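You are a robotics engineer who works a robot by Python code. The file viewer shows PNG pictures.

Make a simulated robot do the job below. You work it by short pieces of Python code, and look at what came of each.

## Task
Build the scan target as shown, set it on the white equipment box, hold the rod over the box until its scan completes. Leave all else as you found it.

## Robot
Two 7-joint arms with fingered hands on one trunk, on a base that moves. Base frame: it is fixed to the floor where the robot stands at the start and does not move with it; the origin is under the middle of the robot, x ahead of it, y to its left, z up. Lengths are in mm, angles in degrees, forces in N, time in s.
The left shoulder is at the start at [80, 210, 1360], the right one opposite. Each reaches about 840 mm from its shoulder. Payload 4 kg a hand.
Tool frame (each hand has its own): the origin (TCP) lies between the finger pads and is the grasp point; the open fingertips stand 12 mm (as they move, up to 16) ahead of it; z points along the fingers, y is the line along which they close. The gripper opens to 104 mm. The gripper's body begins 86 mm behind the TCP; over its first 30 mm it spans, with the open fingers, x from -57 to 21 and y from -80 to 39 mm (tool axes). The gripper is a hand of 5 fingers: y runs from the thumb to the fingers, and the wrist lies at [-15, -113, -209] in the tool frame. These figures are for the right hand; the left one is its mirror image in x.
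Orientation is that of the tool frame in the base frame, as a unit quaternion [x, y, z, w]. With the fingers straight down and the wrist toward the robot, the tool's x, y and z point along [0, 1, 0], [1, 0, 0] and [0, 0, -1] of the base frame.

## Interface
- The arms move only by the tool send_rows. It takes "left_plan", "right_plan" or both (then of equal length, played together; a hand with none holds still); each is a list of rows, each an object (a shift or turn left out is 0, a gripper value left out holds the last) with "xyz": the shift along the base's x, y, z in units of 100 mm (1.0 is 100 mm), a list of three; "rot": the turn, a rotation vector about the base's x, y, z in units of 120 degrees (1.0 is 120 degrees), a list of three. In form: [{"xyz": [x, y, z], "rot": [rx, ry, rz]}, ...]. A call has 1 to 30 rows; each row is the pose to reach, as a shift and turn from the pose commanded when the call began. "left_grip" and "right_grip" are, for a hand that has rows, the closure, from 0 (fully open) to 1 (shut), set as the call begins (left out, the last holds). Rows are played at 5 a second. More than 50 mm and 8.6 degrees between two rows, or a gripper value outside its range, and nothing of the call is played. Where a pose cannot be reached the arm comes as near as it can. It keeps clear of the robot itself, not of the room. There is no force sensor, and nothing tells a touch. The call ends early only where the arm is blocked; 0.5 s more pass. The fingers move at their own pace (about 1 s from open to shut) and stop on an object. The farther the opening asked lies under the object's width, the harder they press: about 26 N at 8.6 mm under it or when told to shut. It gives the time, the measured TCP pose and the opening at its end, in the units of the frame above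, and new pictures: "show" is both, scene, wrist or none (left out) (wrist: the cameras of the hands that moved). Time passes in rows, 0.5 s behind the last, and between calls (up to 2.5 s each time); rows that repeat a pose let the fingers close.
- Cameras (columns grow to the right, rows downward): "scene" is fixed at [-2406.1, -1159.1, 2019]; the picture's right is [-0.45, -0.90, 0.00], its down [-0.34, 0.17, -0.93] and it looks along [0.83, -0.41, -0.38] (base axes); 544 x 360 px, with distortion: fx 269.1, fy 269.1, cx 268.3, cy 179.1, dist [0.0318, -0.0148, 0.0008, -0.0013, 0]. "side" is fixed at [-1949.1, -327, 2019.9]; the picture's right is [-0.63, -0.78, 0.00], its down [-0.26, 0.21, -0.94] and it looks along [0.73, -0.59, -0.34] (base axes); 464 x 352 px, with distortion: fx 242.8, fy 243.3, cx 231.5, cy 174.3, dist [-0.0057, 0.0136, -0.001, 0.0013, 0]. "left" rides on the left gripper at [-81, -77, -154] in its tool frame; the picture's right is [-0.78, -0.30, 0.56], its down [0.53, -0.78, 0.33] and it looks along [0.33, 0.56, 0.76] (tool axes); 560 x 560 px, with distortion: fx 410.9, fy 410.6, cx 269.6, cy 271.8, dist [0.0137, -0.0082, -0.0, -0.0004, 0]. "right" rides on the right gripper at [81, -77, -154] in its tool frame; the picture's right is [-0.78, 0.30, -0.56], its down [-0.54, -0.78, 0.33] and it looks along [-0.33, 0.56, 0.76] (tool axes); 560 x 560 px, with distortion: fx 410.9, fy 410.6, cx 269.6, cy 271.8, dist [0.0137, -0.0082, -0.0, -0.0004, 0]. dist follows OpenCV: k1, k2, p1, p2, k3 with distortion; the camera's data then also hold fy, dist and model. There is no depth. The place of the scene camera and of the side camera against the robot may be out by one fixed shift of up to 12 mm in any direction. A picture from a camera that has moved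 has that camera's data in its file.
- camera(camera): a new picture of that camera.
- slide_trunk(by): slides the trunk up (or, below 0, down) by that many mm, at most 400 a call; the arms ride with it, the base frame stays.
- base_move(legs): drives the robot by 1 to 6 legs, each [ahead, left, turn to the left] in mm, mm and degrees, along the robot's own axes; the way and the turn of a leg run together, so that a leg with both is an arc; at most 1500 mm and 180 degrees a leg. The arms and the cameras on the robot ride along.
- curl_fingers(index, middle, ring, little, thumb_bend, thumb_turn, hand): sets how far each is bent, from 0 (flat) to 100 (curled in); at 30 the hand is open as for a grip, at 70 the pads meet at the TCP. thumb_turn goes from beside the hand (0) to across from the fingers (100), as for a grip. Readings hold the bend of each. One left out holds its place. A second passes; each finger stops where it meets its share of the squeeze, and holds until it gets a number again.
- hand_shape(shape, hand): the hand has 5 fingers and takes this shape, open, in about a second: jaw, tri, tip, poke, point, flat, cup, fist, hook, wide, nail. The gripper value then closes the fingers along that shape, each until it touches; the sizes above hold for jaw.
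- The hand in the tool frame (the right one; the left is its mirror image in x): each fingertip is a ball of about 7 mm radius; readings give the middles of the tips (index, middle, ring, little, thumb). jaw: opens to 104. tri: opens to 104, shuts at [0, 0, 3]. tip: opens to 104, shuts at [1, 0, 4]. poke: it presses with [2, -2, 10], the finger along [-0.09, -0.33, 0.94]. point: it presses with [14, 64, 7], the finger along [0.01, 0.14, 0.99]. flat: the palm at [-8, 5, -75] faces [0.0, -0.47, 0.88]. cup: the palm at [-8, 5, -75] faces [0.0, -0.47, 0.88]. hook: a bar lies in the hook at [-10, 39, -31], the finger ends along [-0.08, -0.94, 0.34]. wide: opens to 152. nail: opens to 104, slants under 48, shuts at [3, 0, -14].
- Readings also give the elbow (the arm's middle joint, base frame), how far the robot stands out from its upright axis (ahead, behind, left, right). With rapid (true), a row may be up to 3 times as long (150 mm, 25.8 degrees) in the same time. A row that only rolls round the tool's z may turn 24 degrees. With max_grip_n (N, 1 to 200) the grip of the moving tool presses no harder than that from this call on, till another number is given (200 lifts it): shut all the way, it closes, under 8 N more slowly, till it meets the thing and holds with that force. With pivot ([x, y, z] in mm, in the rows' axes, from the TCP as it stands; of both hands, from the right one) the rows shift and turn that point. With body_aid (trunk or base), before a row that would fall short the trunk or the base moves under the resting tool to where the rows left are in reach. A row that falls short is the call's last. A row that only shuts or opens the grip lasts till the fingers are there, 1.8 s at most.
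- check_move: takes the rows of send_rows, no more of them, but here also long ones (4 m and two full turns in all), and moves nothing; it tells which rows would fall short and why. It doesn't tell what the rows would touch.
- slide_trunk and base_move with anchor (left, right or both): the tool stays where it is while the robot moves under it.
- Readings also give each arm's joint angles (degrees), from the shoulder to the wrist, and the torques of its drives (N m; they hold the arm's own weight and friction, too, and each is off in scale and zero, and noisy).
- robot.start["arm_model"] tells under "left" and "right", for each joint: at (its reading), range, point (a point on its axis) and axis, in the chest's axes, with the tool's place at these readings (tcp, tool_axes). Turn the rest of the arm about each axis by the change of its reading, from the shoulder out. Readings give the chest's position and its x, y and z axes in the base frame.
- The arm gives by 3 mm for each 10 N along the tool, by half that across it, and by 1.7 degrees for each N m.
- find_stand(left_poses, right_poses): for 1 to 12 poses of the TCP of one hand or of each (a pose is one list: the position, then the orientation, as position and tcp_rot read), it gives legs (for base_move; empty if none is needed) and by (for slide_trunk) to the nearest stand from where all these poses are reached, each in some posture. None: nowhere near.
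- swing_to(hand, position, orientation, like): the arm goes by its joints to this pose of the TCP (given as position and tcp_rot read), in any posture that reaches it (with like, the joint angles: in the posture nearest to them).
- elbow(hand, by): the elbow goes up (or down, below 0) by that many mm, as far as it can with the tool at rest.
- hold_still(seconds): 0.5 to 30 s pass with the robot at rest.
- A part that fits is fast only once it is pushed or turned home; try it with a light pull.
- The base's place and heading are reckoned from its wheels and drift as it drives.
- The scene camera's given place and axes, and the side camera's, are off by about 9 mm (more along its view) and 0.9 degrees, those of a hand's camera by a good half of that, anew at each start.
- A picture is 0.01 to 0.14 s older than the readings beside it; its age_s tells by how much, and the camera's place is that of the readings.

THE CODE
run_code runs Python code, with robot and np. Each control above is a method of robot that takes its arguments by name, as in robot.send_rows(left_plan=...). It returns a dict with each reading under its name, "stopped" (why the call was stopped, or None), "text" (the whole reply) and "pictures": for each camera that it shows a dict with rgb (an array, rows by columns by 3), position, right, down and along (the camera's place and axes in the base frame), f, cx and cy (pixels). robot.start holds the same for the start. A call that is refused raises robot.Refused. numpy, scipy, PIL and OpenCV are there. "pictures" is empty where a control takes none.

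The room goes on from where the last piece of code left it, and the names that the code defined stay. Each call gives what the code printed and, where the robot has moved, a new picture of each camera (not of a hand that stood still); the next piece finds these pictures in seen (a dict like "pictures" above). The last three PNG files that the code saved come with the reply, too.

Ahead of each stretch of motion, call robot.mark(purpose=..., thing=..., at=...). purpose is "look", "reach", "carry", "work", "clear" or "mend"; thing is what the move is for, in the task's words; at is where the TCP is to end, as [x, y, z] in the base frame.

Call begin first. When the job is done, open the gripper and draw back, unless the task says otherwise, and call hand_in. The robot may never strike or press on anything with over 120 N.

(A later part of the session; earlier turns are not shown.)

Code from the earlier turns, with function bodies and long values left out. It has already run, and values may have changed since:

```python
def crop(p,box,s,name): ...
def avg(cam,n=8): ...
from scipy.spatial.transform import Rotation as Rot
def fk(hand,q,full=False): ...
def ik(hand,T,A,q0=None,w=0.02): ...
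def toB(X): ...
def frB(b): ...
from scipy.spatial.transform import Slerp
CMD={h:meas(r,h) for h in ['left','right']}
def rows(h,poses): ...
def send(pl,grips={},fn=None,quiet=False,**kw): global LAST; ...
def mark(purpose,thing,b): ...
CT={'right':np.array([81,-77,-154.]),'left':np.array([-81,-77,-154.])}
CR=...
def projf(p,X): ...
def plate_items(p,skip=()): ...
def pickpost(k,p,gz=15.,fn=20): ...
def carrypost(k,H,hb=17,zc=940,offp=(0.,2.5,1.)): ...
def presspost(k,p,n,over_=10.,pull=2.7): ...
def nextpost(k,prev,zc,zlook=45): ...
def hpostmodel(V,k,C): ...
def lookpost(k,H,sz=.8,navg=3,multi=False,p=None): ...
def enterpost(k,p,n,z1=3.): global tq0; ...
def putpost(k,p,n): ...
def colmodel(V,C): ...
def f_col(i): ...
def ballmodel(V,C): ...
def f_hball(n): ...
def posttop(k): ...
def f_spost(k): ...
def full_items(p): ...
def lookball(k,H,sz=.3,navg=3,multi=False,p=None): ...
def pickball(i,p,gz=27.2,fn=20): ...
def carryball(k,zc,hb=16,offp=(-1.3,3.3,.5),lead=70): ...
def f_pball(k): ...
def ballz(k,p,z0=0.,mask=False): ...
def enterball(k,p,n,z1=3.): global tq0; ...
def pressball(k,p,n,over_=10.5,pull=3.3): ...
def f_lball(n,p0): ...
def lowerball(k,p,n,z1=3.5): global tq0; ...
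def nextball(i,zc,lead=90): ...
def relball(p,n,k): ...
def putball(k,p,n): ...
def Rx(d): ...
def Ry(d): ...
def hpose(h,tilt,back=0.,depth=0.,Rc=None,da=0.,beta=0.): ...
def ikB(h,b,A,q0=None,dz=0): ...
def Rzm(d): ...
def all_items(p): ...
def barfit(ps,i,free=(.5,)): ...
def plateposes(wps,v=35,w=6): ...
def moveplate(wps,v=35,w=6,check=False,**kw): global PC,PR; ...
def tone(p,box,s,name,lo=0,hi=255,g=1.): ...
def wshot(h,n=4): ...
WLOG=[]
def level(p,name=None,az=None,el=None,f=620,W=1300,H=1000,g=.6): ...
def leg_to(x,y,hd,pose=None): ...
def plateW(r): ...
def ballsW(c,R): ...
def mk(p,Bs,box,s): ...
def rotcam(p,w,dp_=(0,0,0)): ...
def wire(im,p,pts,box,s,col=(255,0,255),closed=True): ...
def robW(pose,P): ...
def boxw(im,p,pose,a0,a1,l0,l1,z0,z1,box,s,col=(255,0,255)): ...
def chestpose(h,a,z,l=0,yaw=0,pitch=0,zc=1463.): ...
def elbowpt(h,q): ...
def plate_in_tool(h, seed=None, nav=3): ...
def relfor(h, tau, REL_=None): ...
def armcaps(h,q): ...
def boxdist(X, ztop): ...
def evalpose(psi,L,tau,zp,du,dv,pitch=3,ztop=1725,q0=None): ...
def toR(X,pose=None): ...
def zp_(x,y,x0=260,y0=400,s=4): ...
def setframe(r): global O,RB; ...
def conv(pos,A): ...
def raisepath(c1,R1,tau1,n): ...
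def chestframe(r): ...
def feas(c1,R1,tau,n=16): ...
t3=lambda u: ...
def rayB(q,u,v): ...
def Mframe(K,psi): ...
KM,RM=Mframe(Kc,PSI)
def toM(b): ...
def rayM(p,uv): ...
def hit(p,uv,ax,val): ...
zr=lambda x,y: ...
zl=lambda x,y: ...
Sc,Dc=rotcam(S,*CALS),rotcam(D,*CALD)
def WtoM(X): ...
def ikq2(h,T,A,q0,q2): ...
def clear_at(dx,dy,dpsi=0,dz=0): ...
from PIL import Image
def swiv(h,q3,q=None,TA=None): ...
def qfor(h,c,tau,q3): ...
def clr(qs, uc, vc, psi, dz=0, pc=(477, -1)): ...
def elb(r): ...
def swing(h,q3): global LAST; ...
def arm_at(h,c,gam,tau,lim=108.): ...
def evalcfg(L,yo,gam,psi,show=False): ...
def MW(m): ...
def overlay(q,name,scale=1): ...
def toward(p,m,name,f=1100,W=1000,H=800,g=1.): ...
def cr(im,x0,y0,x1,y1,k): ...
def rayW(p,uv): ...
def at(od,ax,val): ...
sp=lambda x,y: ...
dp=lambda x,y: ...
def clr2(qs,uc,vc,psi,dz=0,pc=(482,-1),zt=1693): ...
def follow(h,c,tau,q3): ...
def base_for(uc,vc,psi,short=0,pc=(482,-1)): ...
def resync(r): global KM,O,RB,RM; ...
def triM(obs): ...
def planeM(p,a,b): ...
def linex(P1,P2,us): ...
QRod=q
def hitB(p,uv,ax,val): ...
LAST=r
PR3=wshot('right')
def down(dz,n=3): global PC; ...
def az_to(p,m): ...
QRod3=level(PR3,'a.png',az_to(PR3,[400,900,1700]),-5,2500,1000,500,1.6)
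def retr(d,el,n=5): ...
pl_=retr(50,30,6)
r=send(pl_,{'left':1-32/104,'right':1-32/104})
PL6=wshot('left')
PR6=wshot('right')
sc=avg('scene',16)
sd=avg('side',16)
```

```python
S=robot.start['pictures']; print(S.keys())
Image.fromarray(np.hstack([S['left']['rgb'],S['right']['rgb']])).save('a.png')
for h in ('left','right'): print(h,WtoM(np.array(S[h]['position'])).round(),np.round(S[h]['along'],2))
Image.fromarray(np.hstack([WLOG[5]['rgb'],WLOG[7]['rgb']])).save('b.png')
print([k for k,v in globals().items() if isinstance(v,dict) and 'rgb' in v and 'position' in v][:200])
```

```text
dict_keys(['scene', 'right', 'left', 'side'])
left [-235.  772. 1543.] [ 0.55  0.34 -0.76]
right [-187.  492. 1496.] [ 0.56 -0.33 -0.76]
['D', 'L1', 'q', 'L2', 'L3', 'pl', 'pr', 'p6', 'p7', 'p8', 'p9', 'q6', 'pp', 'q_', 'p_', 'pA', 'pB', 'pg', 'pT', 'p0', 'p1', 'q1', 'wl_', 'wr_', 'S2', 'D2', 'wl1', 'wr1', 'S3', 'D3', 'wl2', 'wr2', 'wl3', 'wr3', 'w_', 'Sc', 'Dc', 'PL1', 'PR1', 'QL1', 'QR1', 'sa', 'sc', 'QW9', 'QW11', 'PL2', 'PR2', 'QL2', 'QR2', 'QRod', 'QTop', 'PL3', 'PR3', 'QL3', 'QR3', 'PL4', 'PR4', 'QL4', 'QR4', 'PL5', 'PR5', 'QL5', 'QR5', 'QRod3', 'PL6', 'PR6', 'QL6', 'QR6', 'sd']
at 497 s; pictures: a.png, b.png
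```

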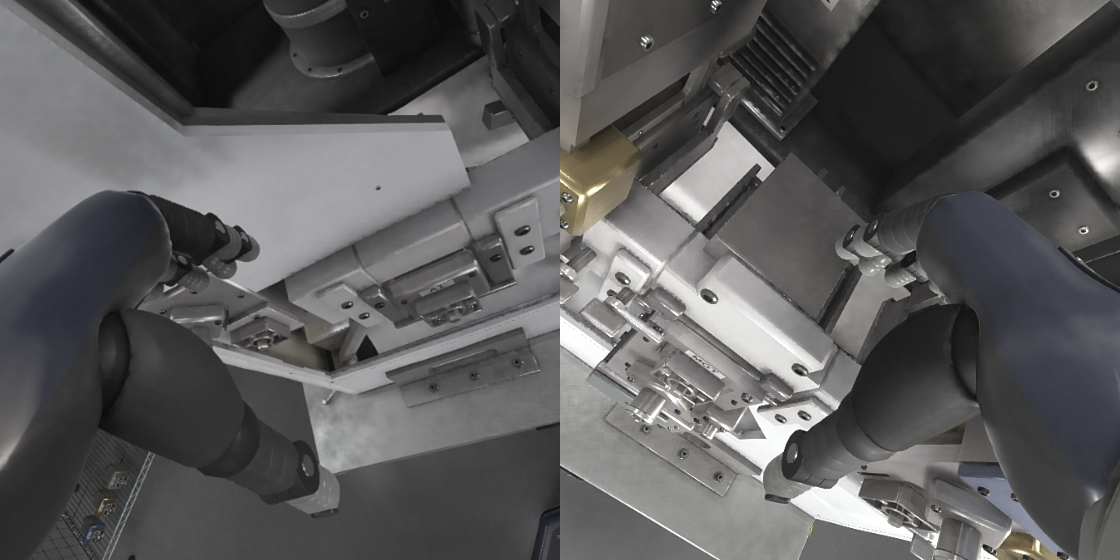

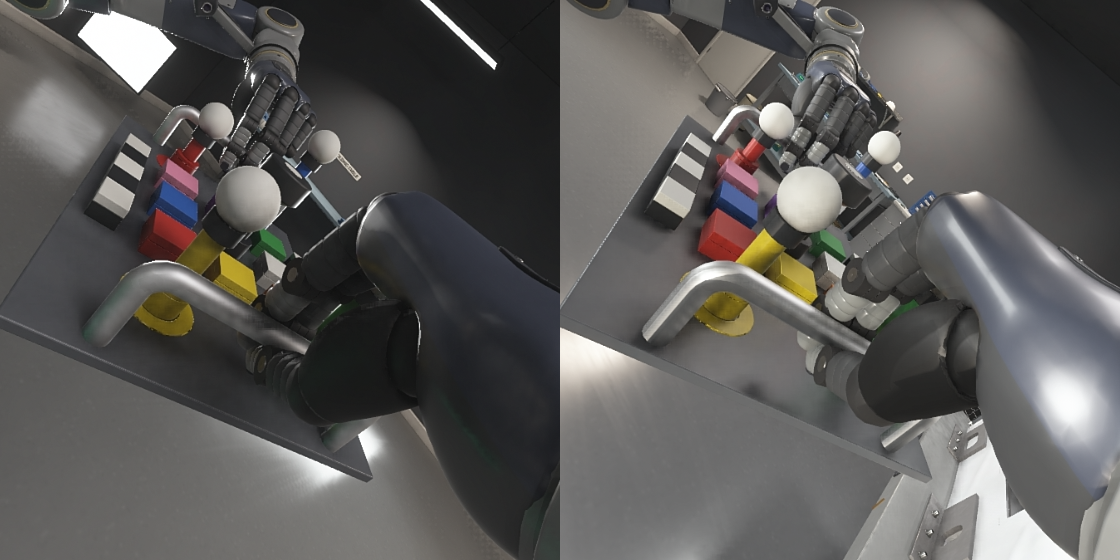

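```python
def baseM(u,v,th):
    # chest origin to machine (u,v), heading th from +u -> odometry pose
    th0=-np.degrees(np.arctan2(RM[1,0],RM[0,0])); psi=th-th0; t=KM+RM@[u,v,0]
    x,y,hd=LAST['robot x, y, heading']; b=toB([x,y,0]); w=frB(t+Rzm(psi)@b); return w[0],w[1],hd+psi
def whereM(): return np.r_[toM([0,0,0])[:2],-np.degrees(np.arctan2(RM[1,0],RM[0,0]))].round(1)
def legs_for(wps):
    pose=LAST['robot x, y, heading']; L=[]
    for w in wps: t=baseM(*w); L.append(leg_to(*t,pose=pose)); pose=t
    return L
def simlegs(L,n=12):
    u,v,th=whereM(); out=[]
    for a,l,t in L:
        for i in range(n):
            d=Rzm(th+t/n/2)@[a/n,l/n,0]; u+=d[0]; v+=d[1]; th+=t/n; out.append((u,v,th))
    return out
def caps_M(h,q,pose,zc=1465):
    u,v,th=pose; T,A,P=fk(h,q,True); C=armcaps(h,q)+[(T+A@[0,25,-60],T+A@[0,20,0],22)]
    return [(np.linspace(a,b,24)@Rzm(th).T+[u,v,zc],r_) for (a,b,_),r_ in zip(C,(48,40,42,32,12,20,22))]
VALV=[(310,-92,24),(310,-108,6),(392,-82,14),(545,-60,22),(640,-120,32),(740,-120,32),(840,-120,32),(940,-120,32),(1040,-120,32)]
TGT=toM([506,4,0]); TGTH=whereM()[2]; print(whereM(),TGT)
def dM(X):
    box=np.linalg.norm(np.c_[np.maximum(np.maximum(-15-X[:,0],X[:,0]-900),0),np.maximum(np.maximum(-X[:,1],X[:,1]-1320),0),np.maximum(X[:,2]-1686,0)],axis=1)
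    lip=np.linalg.norm(np.c_[np.maximum(np.maximum(-17-X[:,0],X[:,0]-5),0),np.maximum(np.maximum(25-X[:,1],X[:,1]-1320),0),np.maximum(X[:,2]-1711,0)],axis=1)
    val=np.min([np.hypot(np.maximum(np.maximum(ut-X[:,0],X[:,0]),0),np.maximum(np.hypot(X[:,1]-vv,X[:,2]-1598)-rr,0)) for vv,ut,rr in VALV],axis=0)
    Y=(X-TGT)@Rzm(TGTH); tg=np.linalg.norm(np.c_[np.maximum(abs(Y[:,0])-105,0),np.maximum(abs(Y[:,1])-145,0),np.maximum(X[:,2]-1830,0)],axis=1)
    return np.c_[np.minimum(box,lip),val,tg]
def clrM(qs,pose):
    return {h:np.min([dM(X).min(0)-r_ for X,r_ in caps_M(h,qs[h],pose)],axis=0).round().astype(int).tolist() for h in qs}
qs={h:np.array(LAST[h+'_joint angles']) for h in ('left','right')}
u,v,th=whereM(); p1=(u-280*np.cos(np.radians(th)),v-280*np.sin(np.radians(th)),th)
L=legs_for([p1,(-800,-150,35)]); print(np.round(L))
for p in simlegs(L,6): print(np.round(p),clrM(qs,p))
```

```text
[ -62.2 -252.2   57.5] [206.35 176.68   0.  ]
[[-280.   -1.    0.]
 [-166.  665.  -22.]]
[ -87. -292.   58.] {'left': [15, 71, -11], 'right': [46, 398, -14]}
[-112. -331.   58.] {'left': [18, 106, -12], 'right': [50, 405, -14]}
[-137. -371.   58.] {'left': [18, 142, 17], 'right': [59, 416, 16]}
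[-162. -410.   58.] {'left': [26, 168, 62], 'right': [85, 432, 62]}
[-187. -449.   58.] {'left': [41, 200, 109], 'right': [112, 452, 109]}
[-212. -489.   58.] {'left': [57, 236, 155], 'right': [145, 475, 156]}
[-319. -449.   54.] {'left': [121, 242, 189], 'right': [134, 438, 179]}
[-423. -402.   50.] {'left': [189, 262, 240], 'right': [118, 410, 212]}
[-524. -349.   46.] {'left': [257, 278, 299], 'right': [111, 387, 243]}
[-621. -289.   43.] {'left': [323, 306, 363], 'right': [143, 365, 264]}
[-715. -223.   39.] {'left': [386, 342, 430], 'right': [169, 355, 289]}
[-803. -151.   35.] {'left': [446, 387, 498], 'right': [214, 359, 317]}
at 497 s; pictures: none, as the robot has not moved
```

```python
robot.mark(purpose='clear',thing='draw back from the scan target',at=[float(x) for x in MW([-300,0,1750]).round()])
r=robot.base_move(legs=L); LAST=r; print(r['stopped'],r['clock'],r['robot x, y, heading']); resync(r); print(whereM())
PL7=wshot('left'); PR7=wshot('right')
QL7=toward(PL7,[200,180,1700],'a.png',f=1300,g=1.2); QR7=toward(PR7,[0,800,1600],'b.png',f=1100,g=1.3)
```

```text
None 504.4 [-382.6, -880.6, 23.3]
[-808.7 -147.1   35.2]
at 504 s; pictures: scene, right, left, side, a.png, b.png
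```

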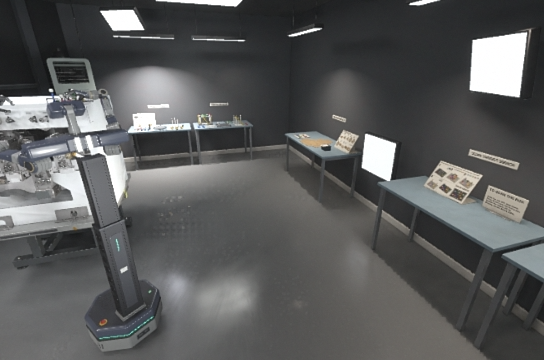

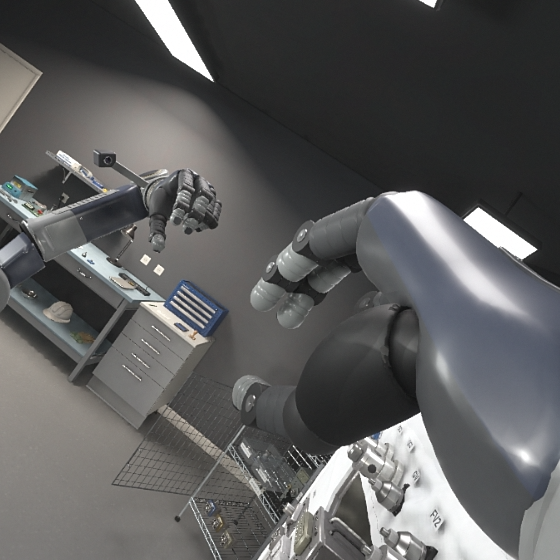

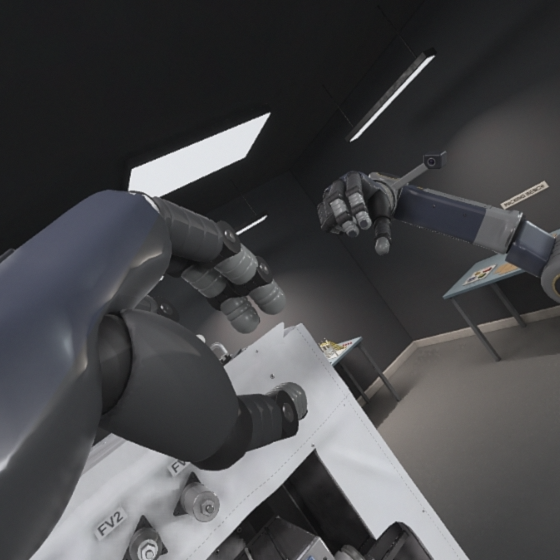

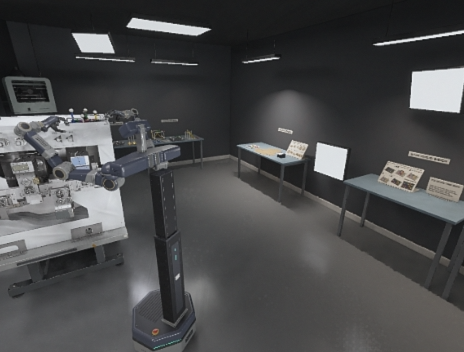

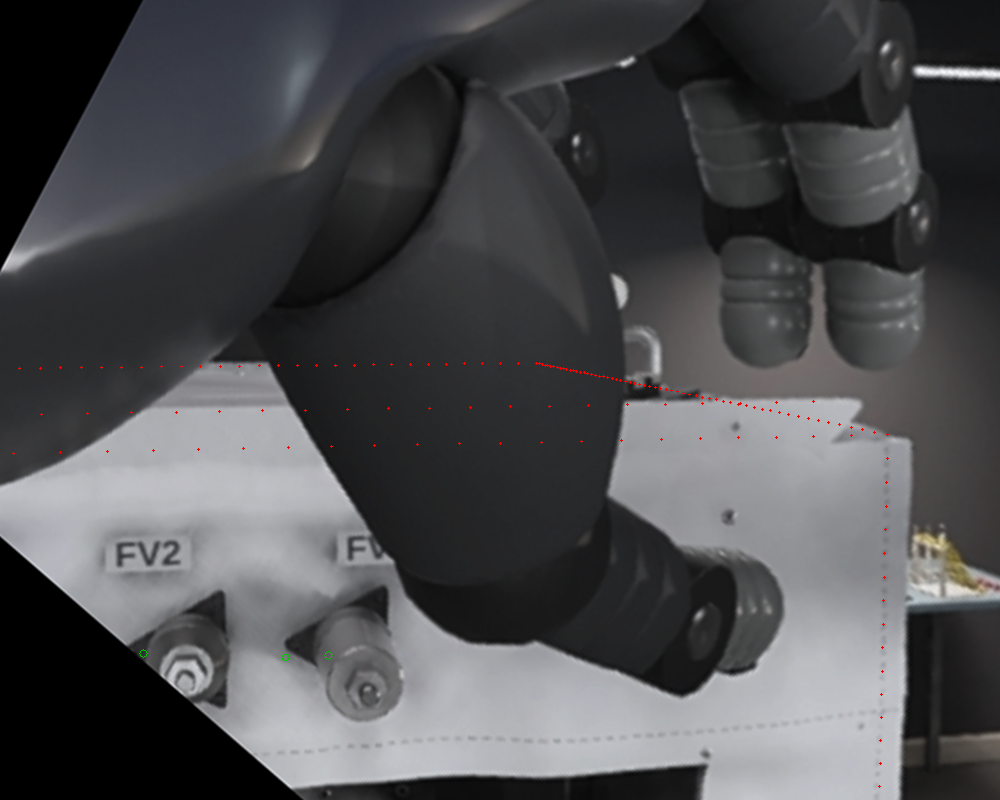

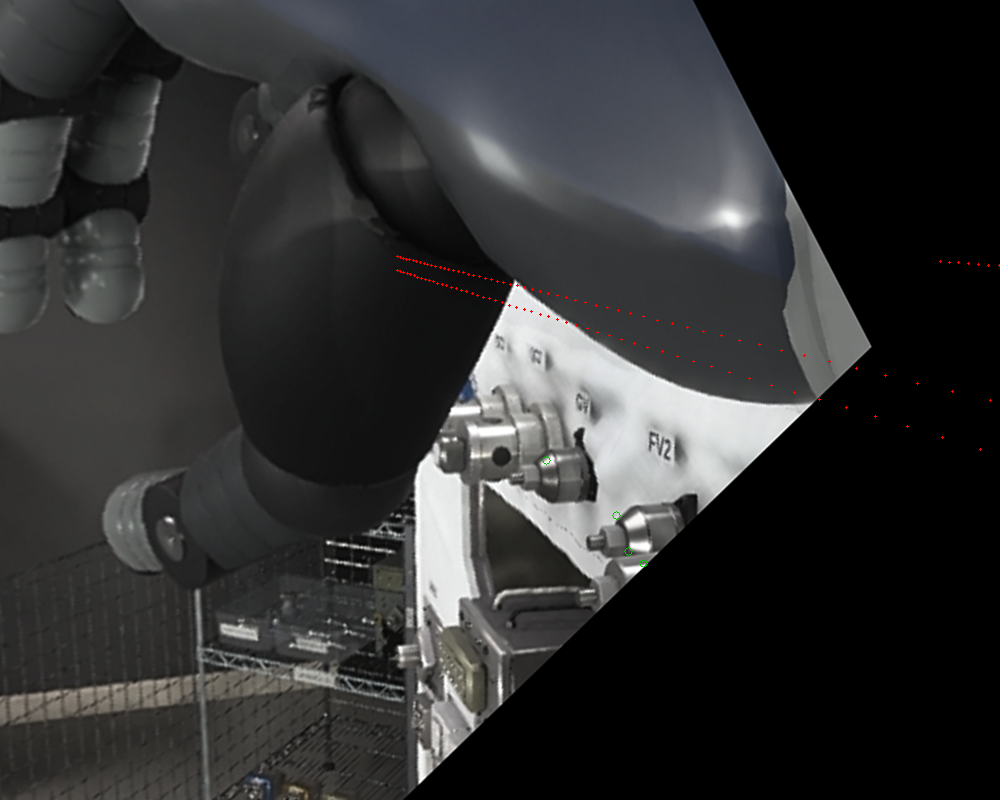

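```python
def shake(h,yaw,pitch,roll):
    # fingers ahead, index side up; pitch down; roll>0 turns the fingers' side down
    s_=1 if h=='left' else -1
    A=np.array([[0,0,-s_],[0,s_,0],[1,0,0]],float).T
    return Rzm(yaw)@Ry(pitch)@Rx(-s_*roll)@A
WR={'left':np.array([15,-113,-209.]),'right':np.array([-15,-113,-209.])}
def wristpath(h,W1,A1,n,A0=None,W0=None):
    p0,A0_=CMD[h]; A0=A0_ if A0 is None else A0; W0=p0+A0_@WR[h] if W0 is None else W0
    wv=np.ones(n); wv[0]=wv[-1]=.5; us=np.cumsum(wv)/wv.sum(); sl=Slerp([0,1],Rot.from_matrix([A0,A1]))
    return [(W0+(np.array(W1)-W0)*u-sl([u]).as_matrix()[0]@WR[h],sl([u]).as_matrix()[0]) for u in us]
def chk(pl):
    return robot.check_move(**{h+'_plan':rows(h,pl[h]) for h in pl})['text'].split('\nleft fingertips')[0].split('\nright fingertips')[0]
print(Ry(20)@[1,0,0],Rx(-15)@[0,1,0])
for h in CMD: print(h,CMD[h][0]+CMD[h][1]@WR[h])
A1=shake('left',0,15,15); print(A1.round(2),Rot.from_matrix(A1@CMD['left'][1].T).magnitude()*57.3)
for W1 in ([400,230,1800],[400,230,1820],[380,280,1830]):
    P=wristpath('left',W1,A1,22); print(W1,P[-1][0].round(),'cam',(P[-1][0]+A1@CT['left']).round(),chk({'left':P})[:400])
    q=np.array(LAST['left_joint angles'])
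    for p,A in P: q,e,m=ik('left',p-[0,0,1459],A,q)
    print(q.round(),round(e,1),round(m))
```

```text
[ 0.94  0.   -0.34] [ 0.    0.97 -0.26]
left [ 495.59  411.73 1772.36]
right [ 495.21 -400.36 1787.1 ]
[[-0.25 -0.07  0.97]
 [-0.26  0.97  0.  ]
 [-0.93 -0.25 -0.26]] 154.2635948485572
[400, 230, 1800] [ 598.  343. 1732.] cam [ 475.  290. 1866.] every row is in reach
[-19. 107.  28.  70. -68. -86.  84.] 0.0 17
[400, 230, 1820] [ 598.  343. 1752.] cam [ 475.  290. 1886.] every row is in reach
[-17. 110.  26.  65. -67. -88.  86.] 0.0 14
[380, 280, 1830] [ 578.  393. 1762.] cam [ 455.  340. 1896.] every row is in reach
[ -8. 112.  25.  65. -59. -91.  81.] 0.0 12
at 504 s; pictures: scene, side
```

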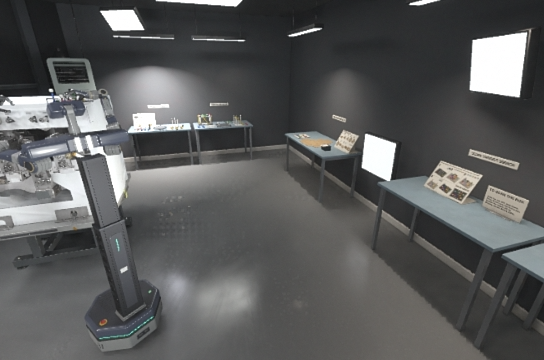

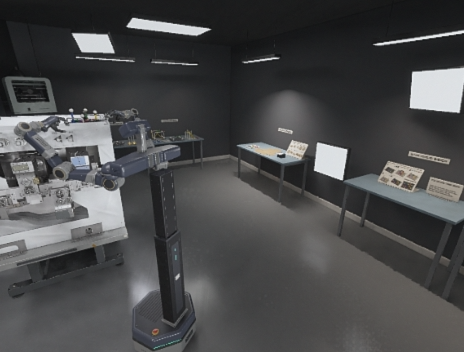

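```python
for W1 in ([360,250,1850],[380,250,1840],[380,250,1830]):
    P=wristpath('left',W1,shake('left',0,17,12),22); t=chk({'left':P}); print(W1,t[:200])
    if t.startswith('every'): break
robot.mark(purpose='reach',thing='the rod on the box: raise the left hand to come in over the top',at=[float(x) for x in MW([-100,650,1770]).round()])
r=send({'left':P},{'left':1-60/104}); elb(r)
qs={h:np.array(LAST[h+'_joint angles']) for h in ('left','right')}
L=legs_for([(-690,280,0)]); print(np.round(L))
for p in simlegs(L,6): print(np.round(p),clrM(qs,p))
```

```text
[360, 250, 1850] every row is in reach
left at [ 558.4  355.4 1781. ] err [ 1.1 -8.3  0.5] rot err [-0.29 -0.23 -0.25] open 58.1
left [20.1, 111.2, -13.7, 67.9, -8.4, -112.5, 102.9] [ 342.  312. 1559.]
right [29.3, 108.3, -13.8, 35.3, -60.1, 96.3, 140.9] [ 326. -359. 1545.]
[[245. 379. -35.]]
[-808.  -72.   29.] {'left': [474, 408, 600], 'right': [207, 334, 302]}
[-799.    3.   23.] {'left': [408, 339, 570], 'right': [197, 309, 285]}
[-783.   77.   18.] {'left': [338, 271, 536], 'right': [185, 285, 268]}
[-760.  148.   12.] {'left': [265, 207, 491], 'right': [173, 261, 249]}
[-729.  217.    6.] {'left': [190, 155, 440], 'right': [161, 240, 223]}
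[-692.  282.    0.] {'left': [117, 127, 391], 'right': [148, 220, 196]}
at 509 s; pictures: scene, left, side
```

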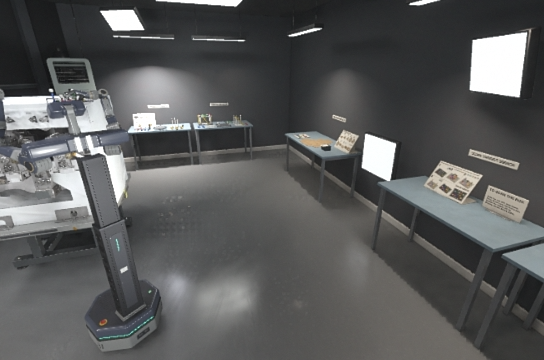

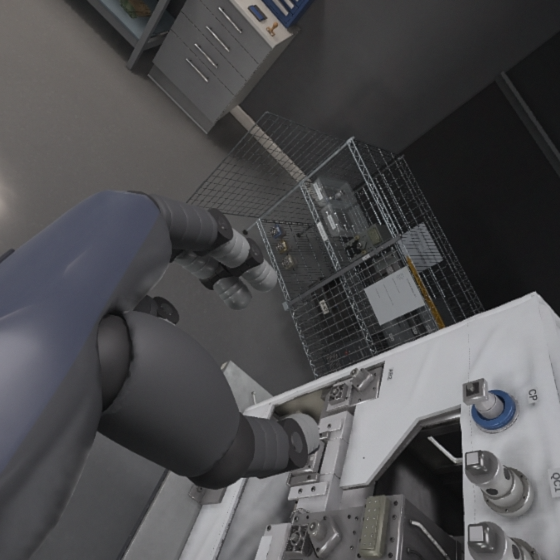

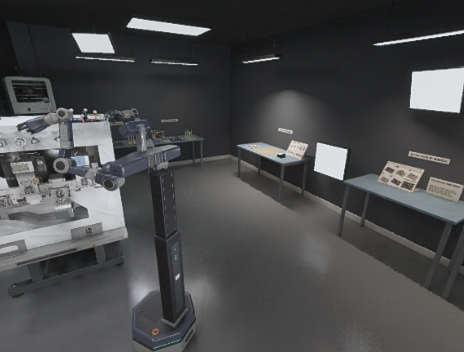

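```python
PL8=wshot('left'); print(toM(toB(PL8['position'])).round())
for n_,uv in (('CP tip',(474,392)),('CP base',(492,410)),('QC1 tip',(480,466)),('QC1 base',(510,492)),('QC2 tip',(482,538)),('top left corner',(535,293)),('left edge',(440,332))): print(n_,at(rayM(PL8,uv),2,1600),at(rayM(PL8,uv),0,-15))
def camM(h,pose,TA=None):
    u,v,th=pose; T,A=TA or CMD[h]; Rm=Rzm(th)@A; c=dict(position=np.array([u,v,0])+Rzm(th)@T+Rm@CT[h],f=410.9,fy=410.6,cx=269.6,cy=271.8,dist=[0.0137,-0.0082,0,-0.0004,0]); M=Rm@CR[h]; c['right'],c['down'],c['along']=M.T; return c
rodpts=np.array([[150,1020,1708],[230,1000,1708],[450,940,1708],[700,875,1708]])
for pose in ((-690,280,0),(-620,280,0),(-620,280,-10),(-620,450,-15),(-620,600,-25)):
    print(pose,projf(camM('left',pose),rodpts).round().tolist(),'R',projf(camM('right',pose),rodpts).round().tolist(),clrM(qs,pose))
```

```text
[-620.  348. 1915.]
CP tip [-102.  839. 1600.] [ -15.  921. 1547.]
CP base [ -52.  839. 1600.] [ -15.  871. 1579.]
QC1 tip [ -95.  714. 1600.] [ -15.  770. 1552.]
QC1 base [ -22.  718. 1600.] [ -15.  722. 1596.]
QC2 tip [ -98.  617. 1600.] [ -15.  660. 1550.]
top left corner [ 221. 1434. 1600.] [ -15. 1129. 1688.]
left edge [-194.  896. 1600.] [ -15. 1126. 1468.]
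(-690, 280, 0) [[358.0, 130.0], [395.0, 161.0], [478.0, 233.0], [548.0, 292.0]] R [[234.0, 279.0], [258.0, 296.0], [320.0, 340.0], [386.0, 386.0]] {'left': [115, 127, 388], 'right': [147, 221, 195]}
(-620, 280, 0) [[323.0, 107.0], [366.0, 143.0], [458.0, 222.0], [534.0, 286.0]] R [[214.0, 266.0], [239.0, 283.0], [304.0, 329.0], [371.0, 377.0]] {'left': [61, 111, 343], 'right': [89, 203, 126]}
(-620, 280, -10) [[226.0, -11.0], [277.0, 29.0], [383.0, 114.0], [463.0, 177.0]] R [[166.0, 229.0], [190.0, 246.0], [250.0, 288.0], [310.0, 329.0]] {'left': [44, 89, 230], 'right': [124, 274, 192]}
(-620, 450, -15) [[209.0, 27.0], [268.0, 66.0], [384.0, 143.0], [466.0, 197.0]] R [[160.0, 229.0], [186.0, 246.0], [251.0, 290.0], [312.0, 332.0]] {'left': [44, 40, 320], 'right': [144, 188, 178]}
(-620, 600, -25) [[139.0, 8.0], [214.0, 46.0], [348.0, 115.0], [433.0, 158.0]] R [[135.0, 213.0], [163.0, 231.0], [228.0, 275.0], [286.0, 313.0]] {'left': [52, 8, 347], 'right': [196, 185, 246]}
at 509 s; pictures: none, as the robot has not moved
```

```python
L=legs_for([(-670,300,-2)])
r=robot.base_move(legs=L); LAST=r; print(r['stopped'],r['clock'],r['robot x, y, heading']); resync(r); print(whereM())
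PL9=wshot('left',8); PR9=wshot('right',8)
QL9=level(PL9,'a.png',az_to(PL9,[400,950,1700]),-15,1500,1400,700,1.0); QR9=level(PR9,'b.png',az_to(PR9,[300,700,1700]),-5,1300,1400,600,1.2)
```

```text
None 512.8 [-155.1, -483.7, -13.8]
[-663.1  287.2   -2.1]
at 513 s; pictures: scene, right, left, side, a.png, b.png
```

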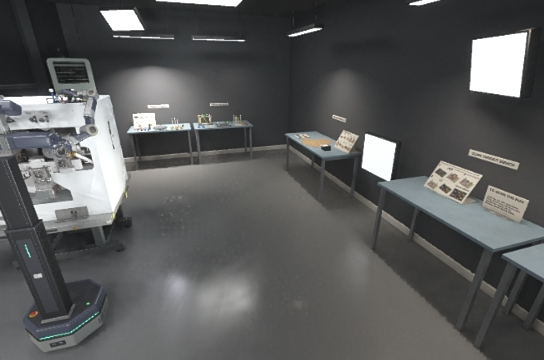

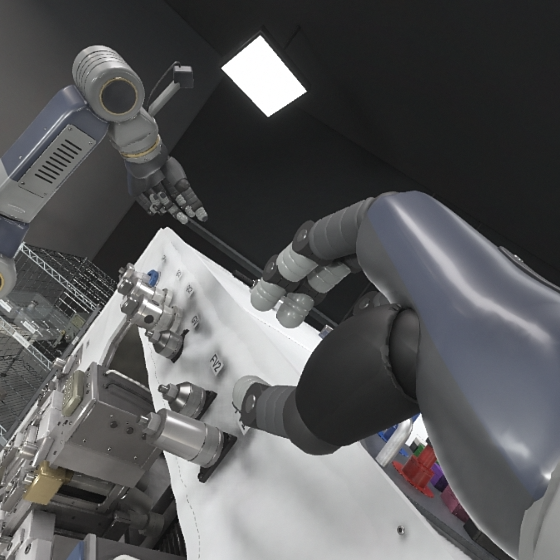

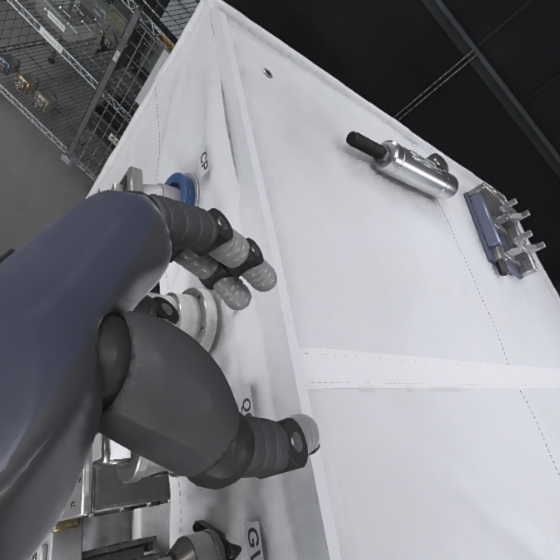

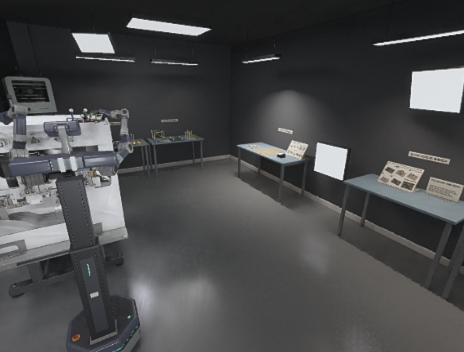

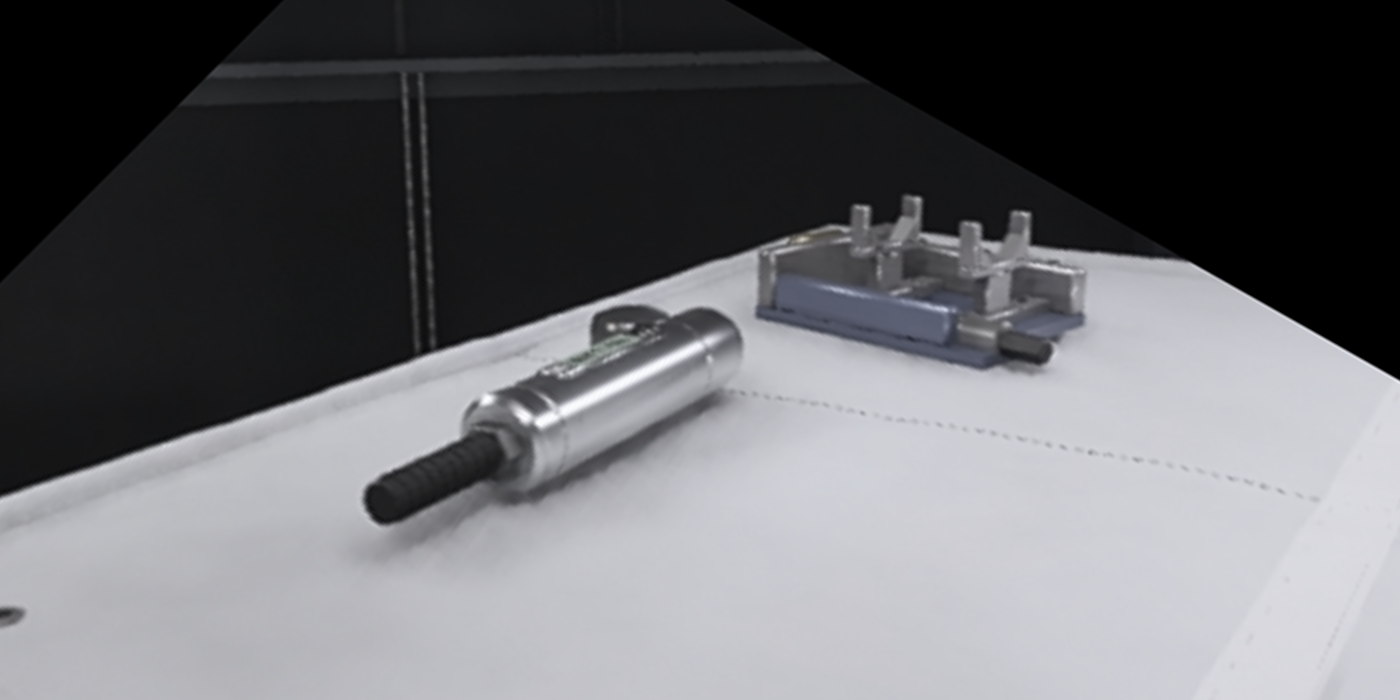

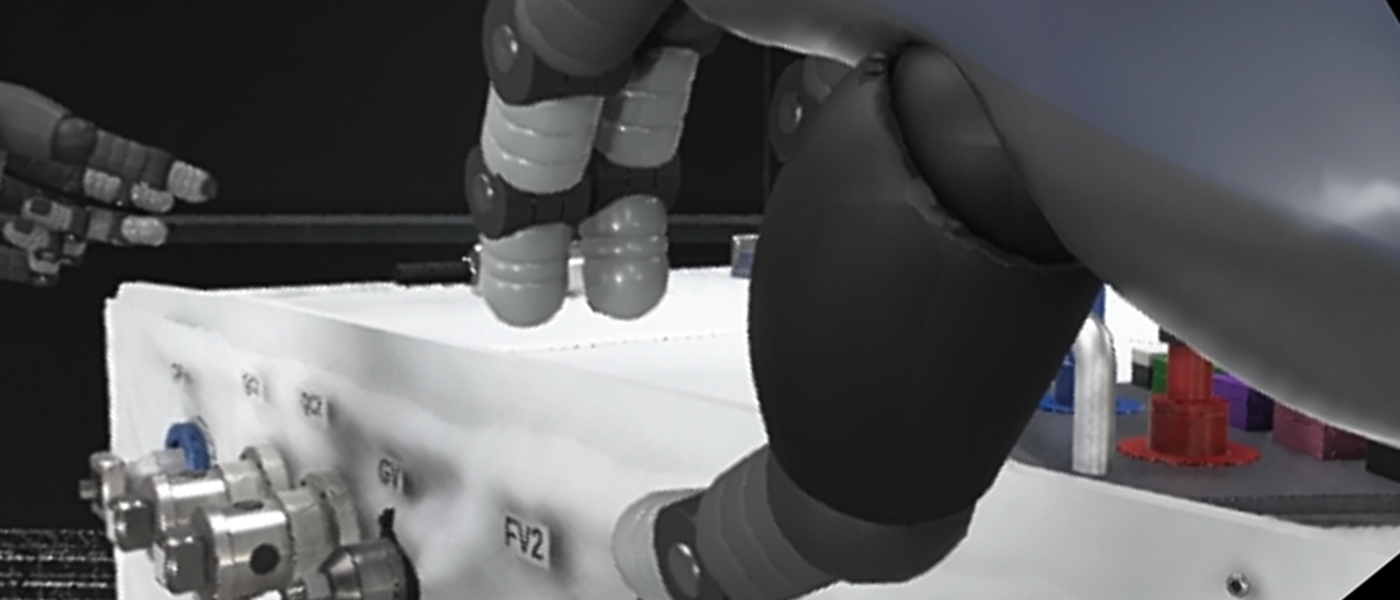

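```python
PL9=wshot('left',16)
QZ=level(PL9,'a.png',az_to(PL9,[310,965,1700]),-16.5,4200,1400,900,1.0)
print(toM(toB(PL9['position'])).round())
QL9=level(PL9,None,az_to(PL9,[400,950,1700]),-15,1500,1400,700,1.0)
print('tip',triM([(QL9,(381,503)),(QR9,(397,273))]), triM([(QL9,(381,503)),(QRod,(313,222))]))
for z in (1705,1709,1713):
    print(z,[at(rayM(QL9,uv),2,z).tolist() for uv in ((381,503),(497,447),(520,437),(712,345))])
print('left edge',[at(rayM(QL9,uv),2,1690).tolist() for uv in ((0,497),(420,356),(790,238))],'disc',at(rayM(QL9,(630,330)),2,1695),'cradle',[at(rayM(QL9,uv),2,1685).tolist() for uv in ((757,318),(985,367),(1085,326))])
```

```text
[-211.  570. 1914.]
tip (array([ 175.8,  951.7, 1712.6]), [np.float64(0.3), np.float64(0.3)]) (array([ 160.6,  938. , 1715.6]), [np.float64(4.1), np.float64(4.1)])
1705 [[190.0, 966.0, 1705.0], [267.0, 971.0, 1705.0], [283.0, 971.0, 1705.0], [463.0, 982.0, 1705.0]]
1709 [[182.0, 958.0, 1709.0], [257.0, 963.0, 1709.0], [273.0, 963.0, 1709.0], [450.0, 974.0, 1709.0]]
1713 [[174.0, 951.0, 1713.0], [248.0, 955.0, 1713.0], [264.0, 955.0, 1713.0], [437.0, 966.0, 1713.0]]
left edge [[139.0, 1136.0, 1690.0], [403.0, 1139.0, 1690.0], [830.0, 1133.0, 1690.0]] disc [ 500. 1061. 1695.] cradle [[601.0, 1032.0, 1685.0], [568.0, 865.0, 1685.0], [691.0, 847.0, 1685.0]]
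at 513 s; pictures: a.png
```

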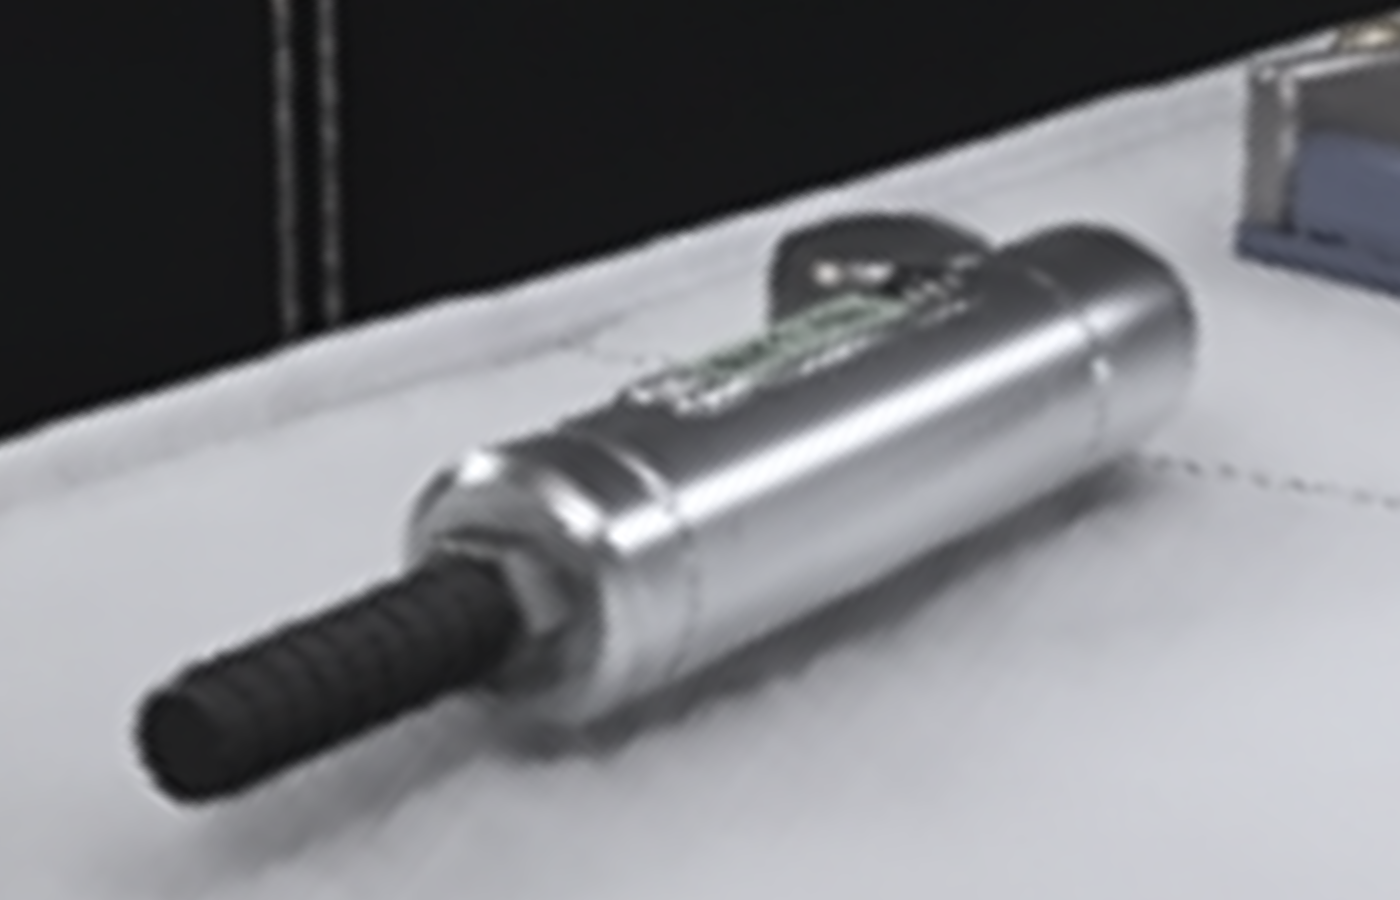

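```python
QC8=level(PL8,'a.png',az_to(PL8,[200,2000,1700]),-30,900,1300,1100,.6)
QC9=level(PL9,'b.png',az_to(PL9,[100,2000,1700]),-35,800,1300,900,.6)
QC7=level(PR7,'c.png',az_to(PR7,[0,2000,1700]),-20,1000,1200,1000,.7)
```

```text
at 513 s; pictures: a.png, b.png, c.png
```

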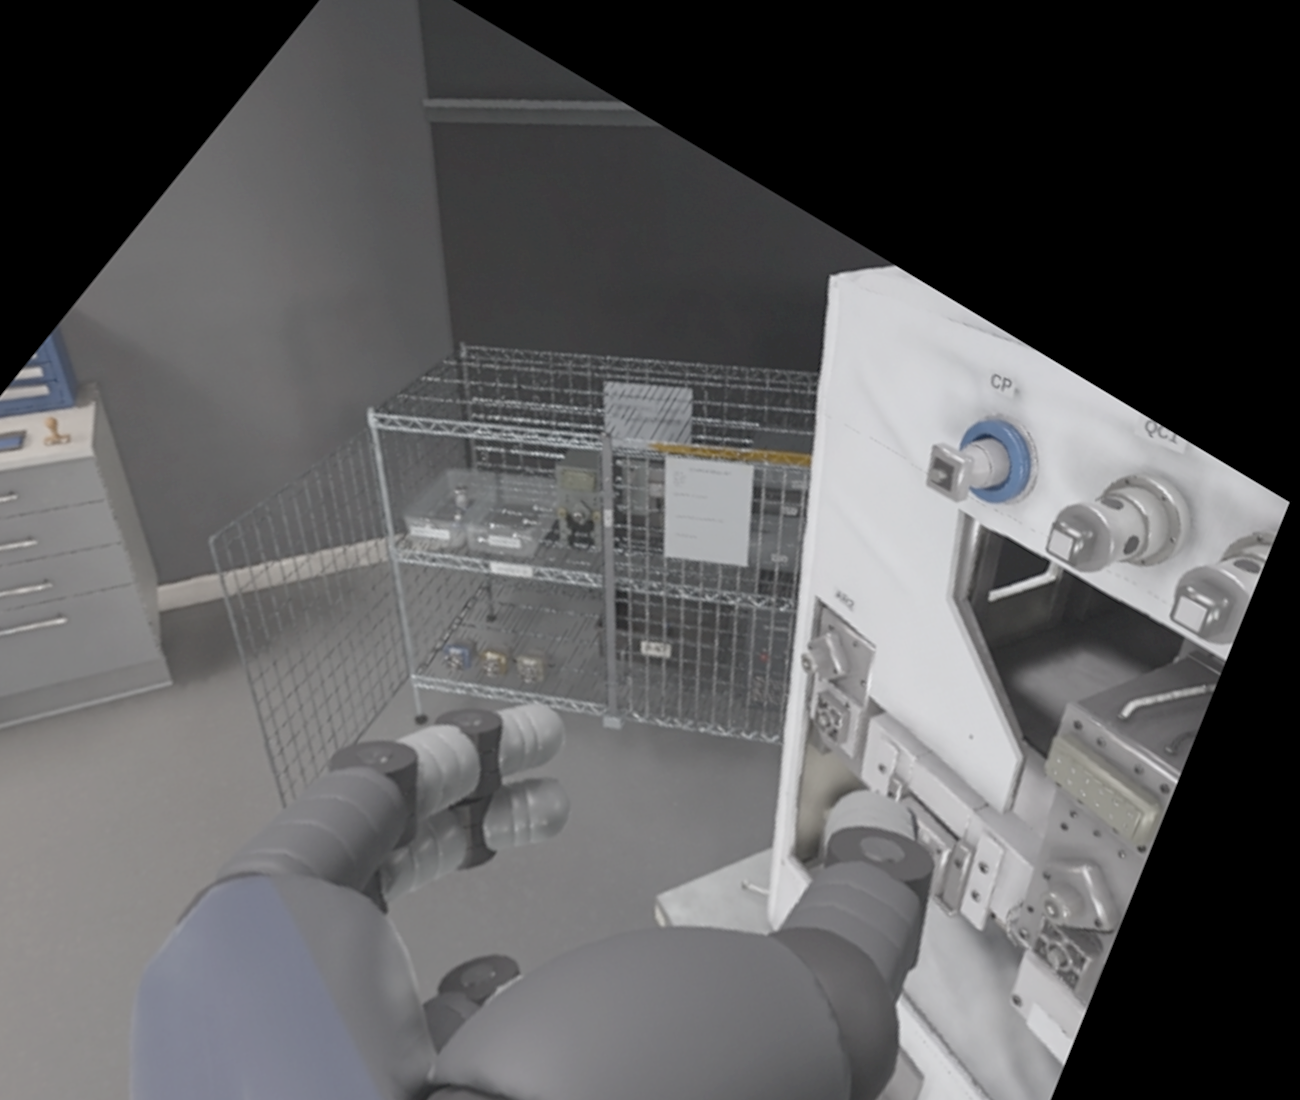

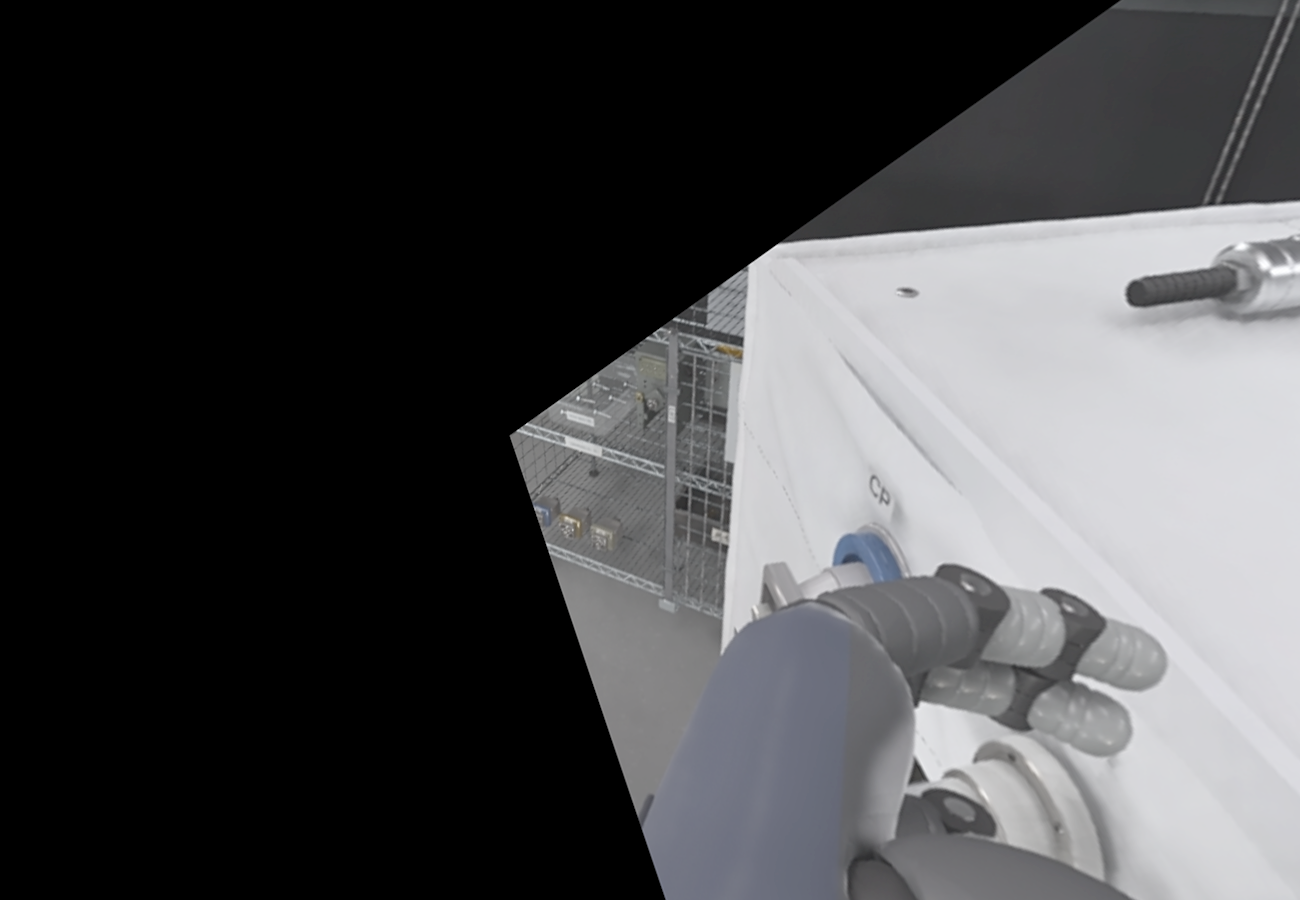

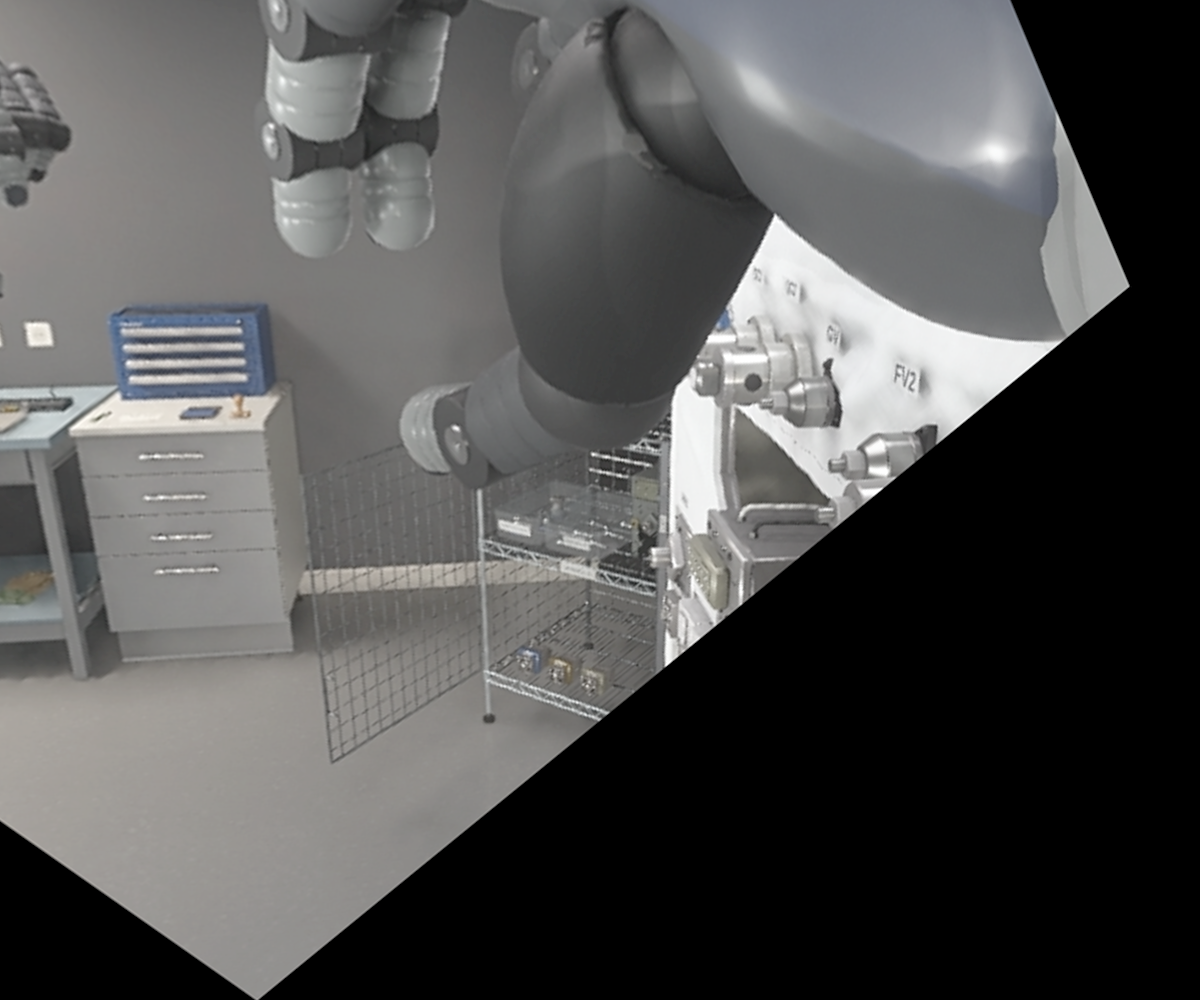

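```python
print('cage foot',at(rayM(QC8,(421,720)),2,0),at(rayM(QC7,(489,719)),2,0),triM([(QC8,(421,718)),(QC7,(489,718))]))
print('mid latch',triM([(QC8,(612,722)),(QC9,(668,605))]),'shelf line',[at(rayM(QC8,uv),2,170).tolist() for uv in ((413,688),(610,716),(778,740))])
print('door tip',triM([(QC8,(212,540)),(QC7,(301,477))]),'cage top',triM([(QC8,(372,412)),(QC7,(477,420))]))
print('shelf corner',at(rayM(QC8,(657,897)),2,652),at(rayM(QC8,(770,850)),2,652))
```

```text
cage foot [-288. 2669.    0.] [-278. 2656.    0.] (array([-277.9, 2730.3,  -42.7]), [np.float64(0.2), np.float64(0.2)])
mid latch (array([ 218.8, 2292.5,   84. ]), [np.float64(4.2), np.float64(4.2)]) shelf line [[-303.0, 2620.0, 170.0], [185.0, 2233.0, 170.0], [569.0, 1927.0, 170.0]]
door tip (array([-709.7, 2204.3, 1002.2]), [np.float64(0.7), np.float64(0.7)]) cage top (array([-265.8, 2844.5,  968.2]), [np.float64(14.6), np.float64(14.6)])
shelf corner [-156. 1256.  652.] [  69. 1256.  652.]
at 513 s; pictures: none, as the robot has not moved
```

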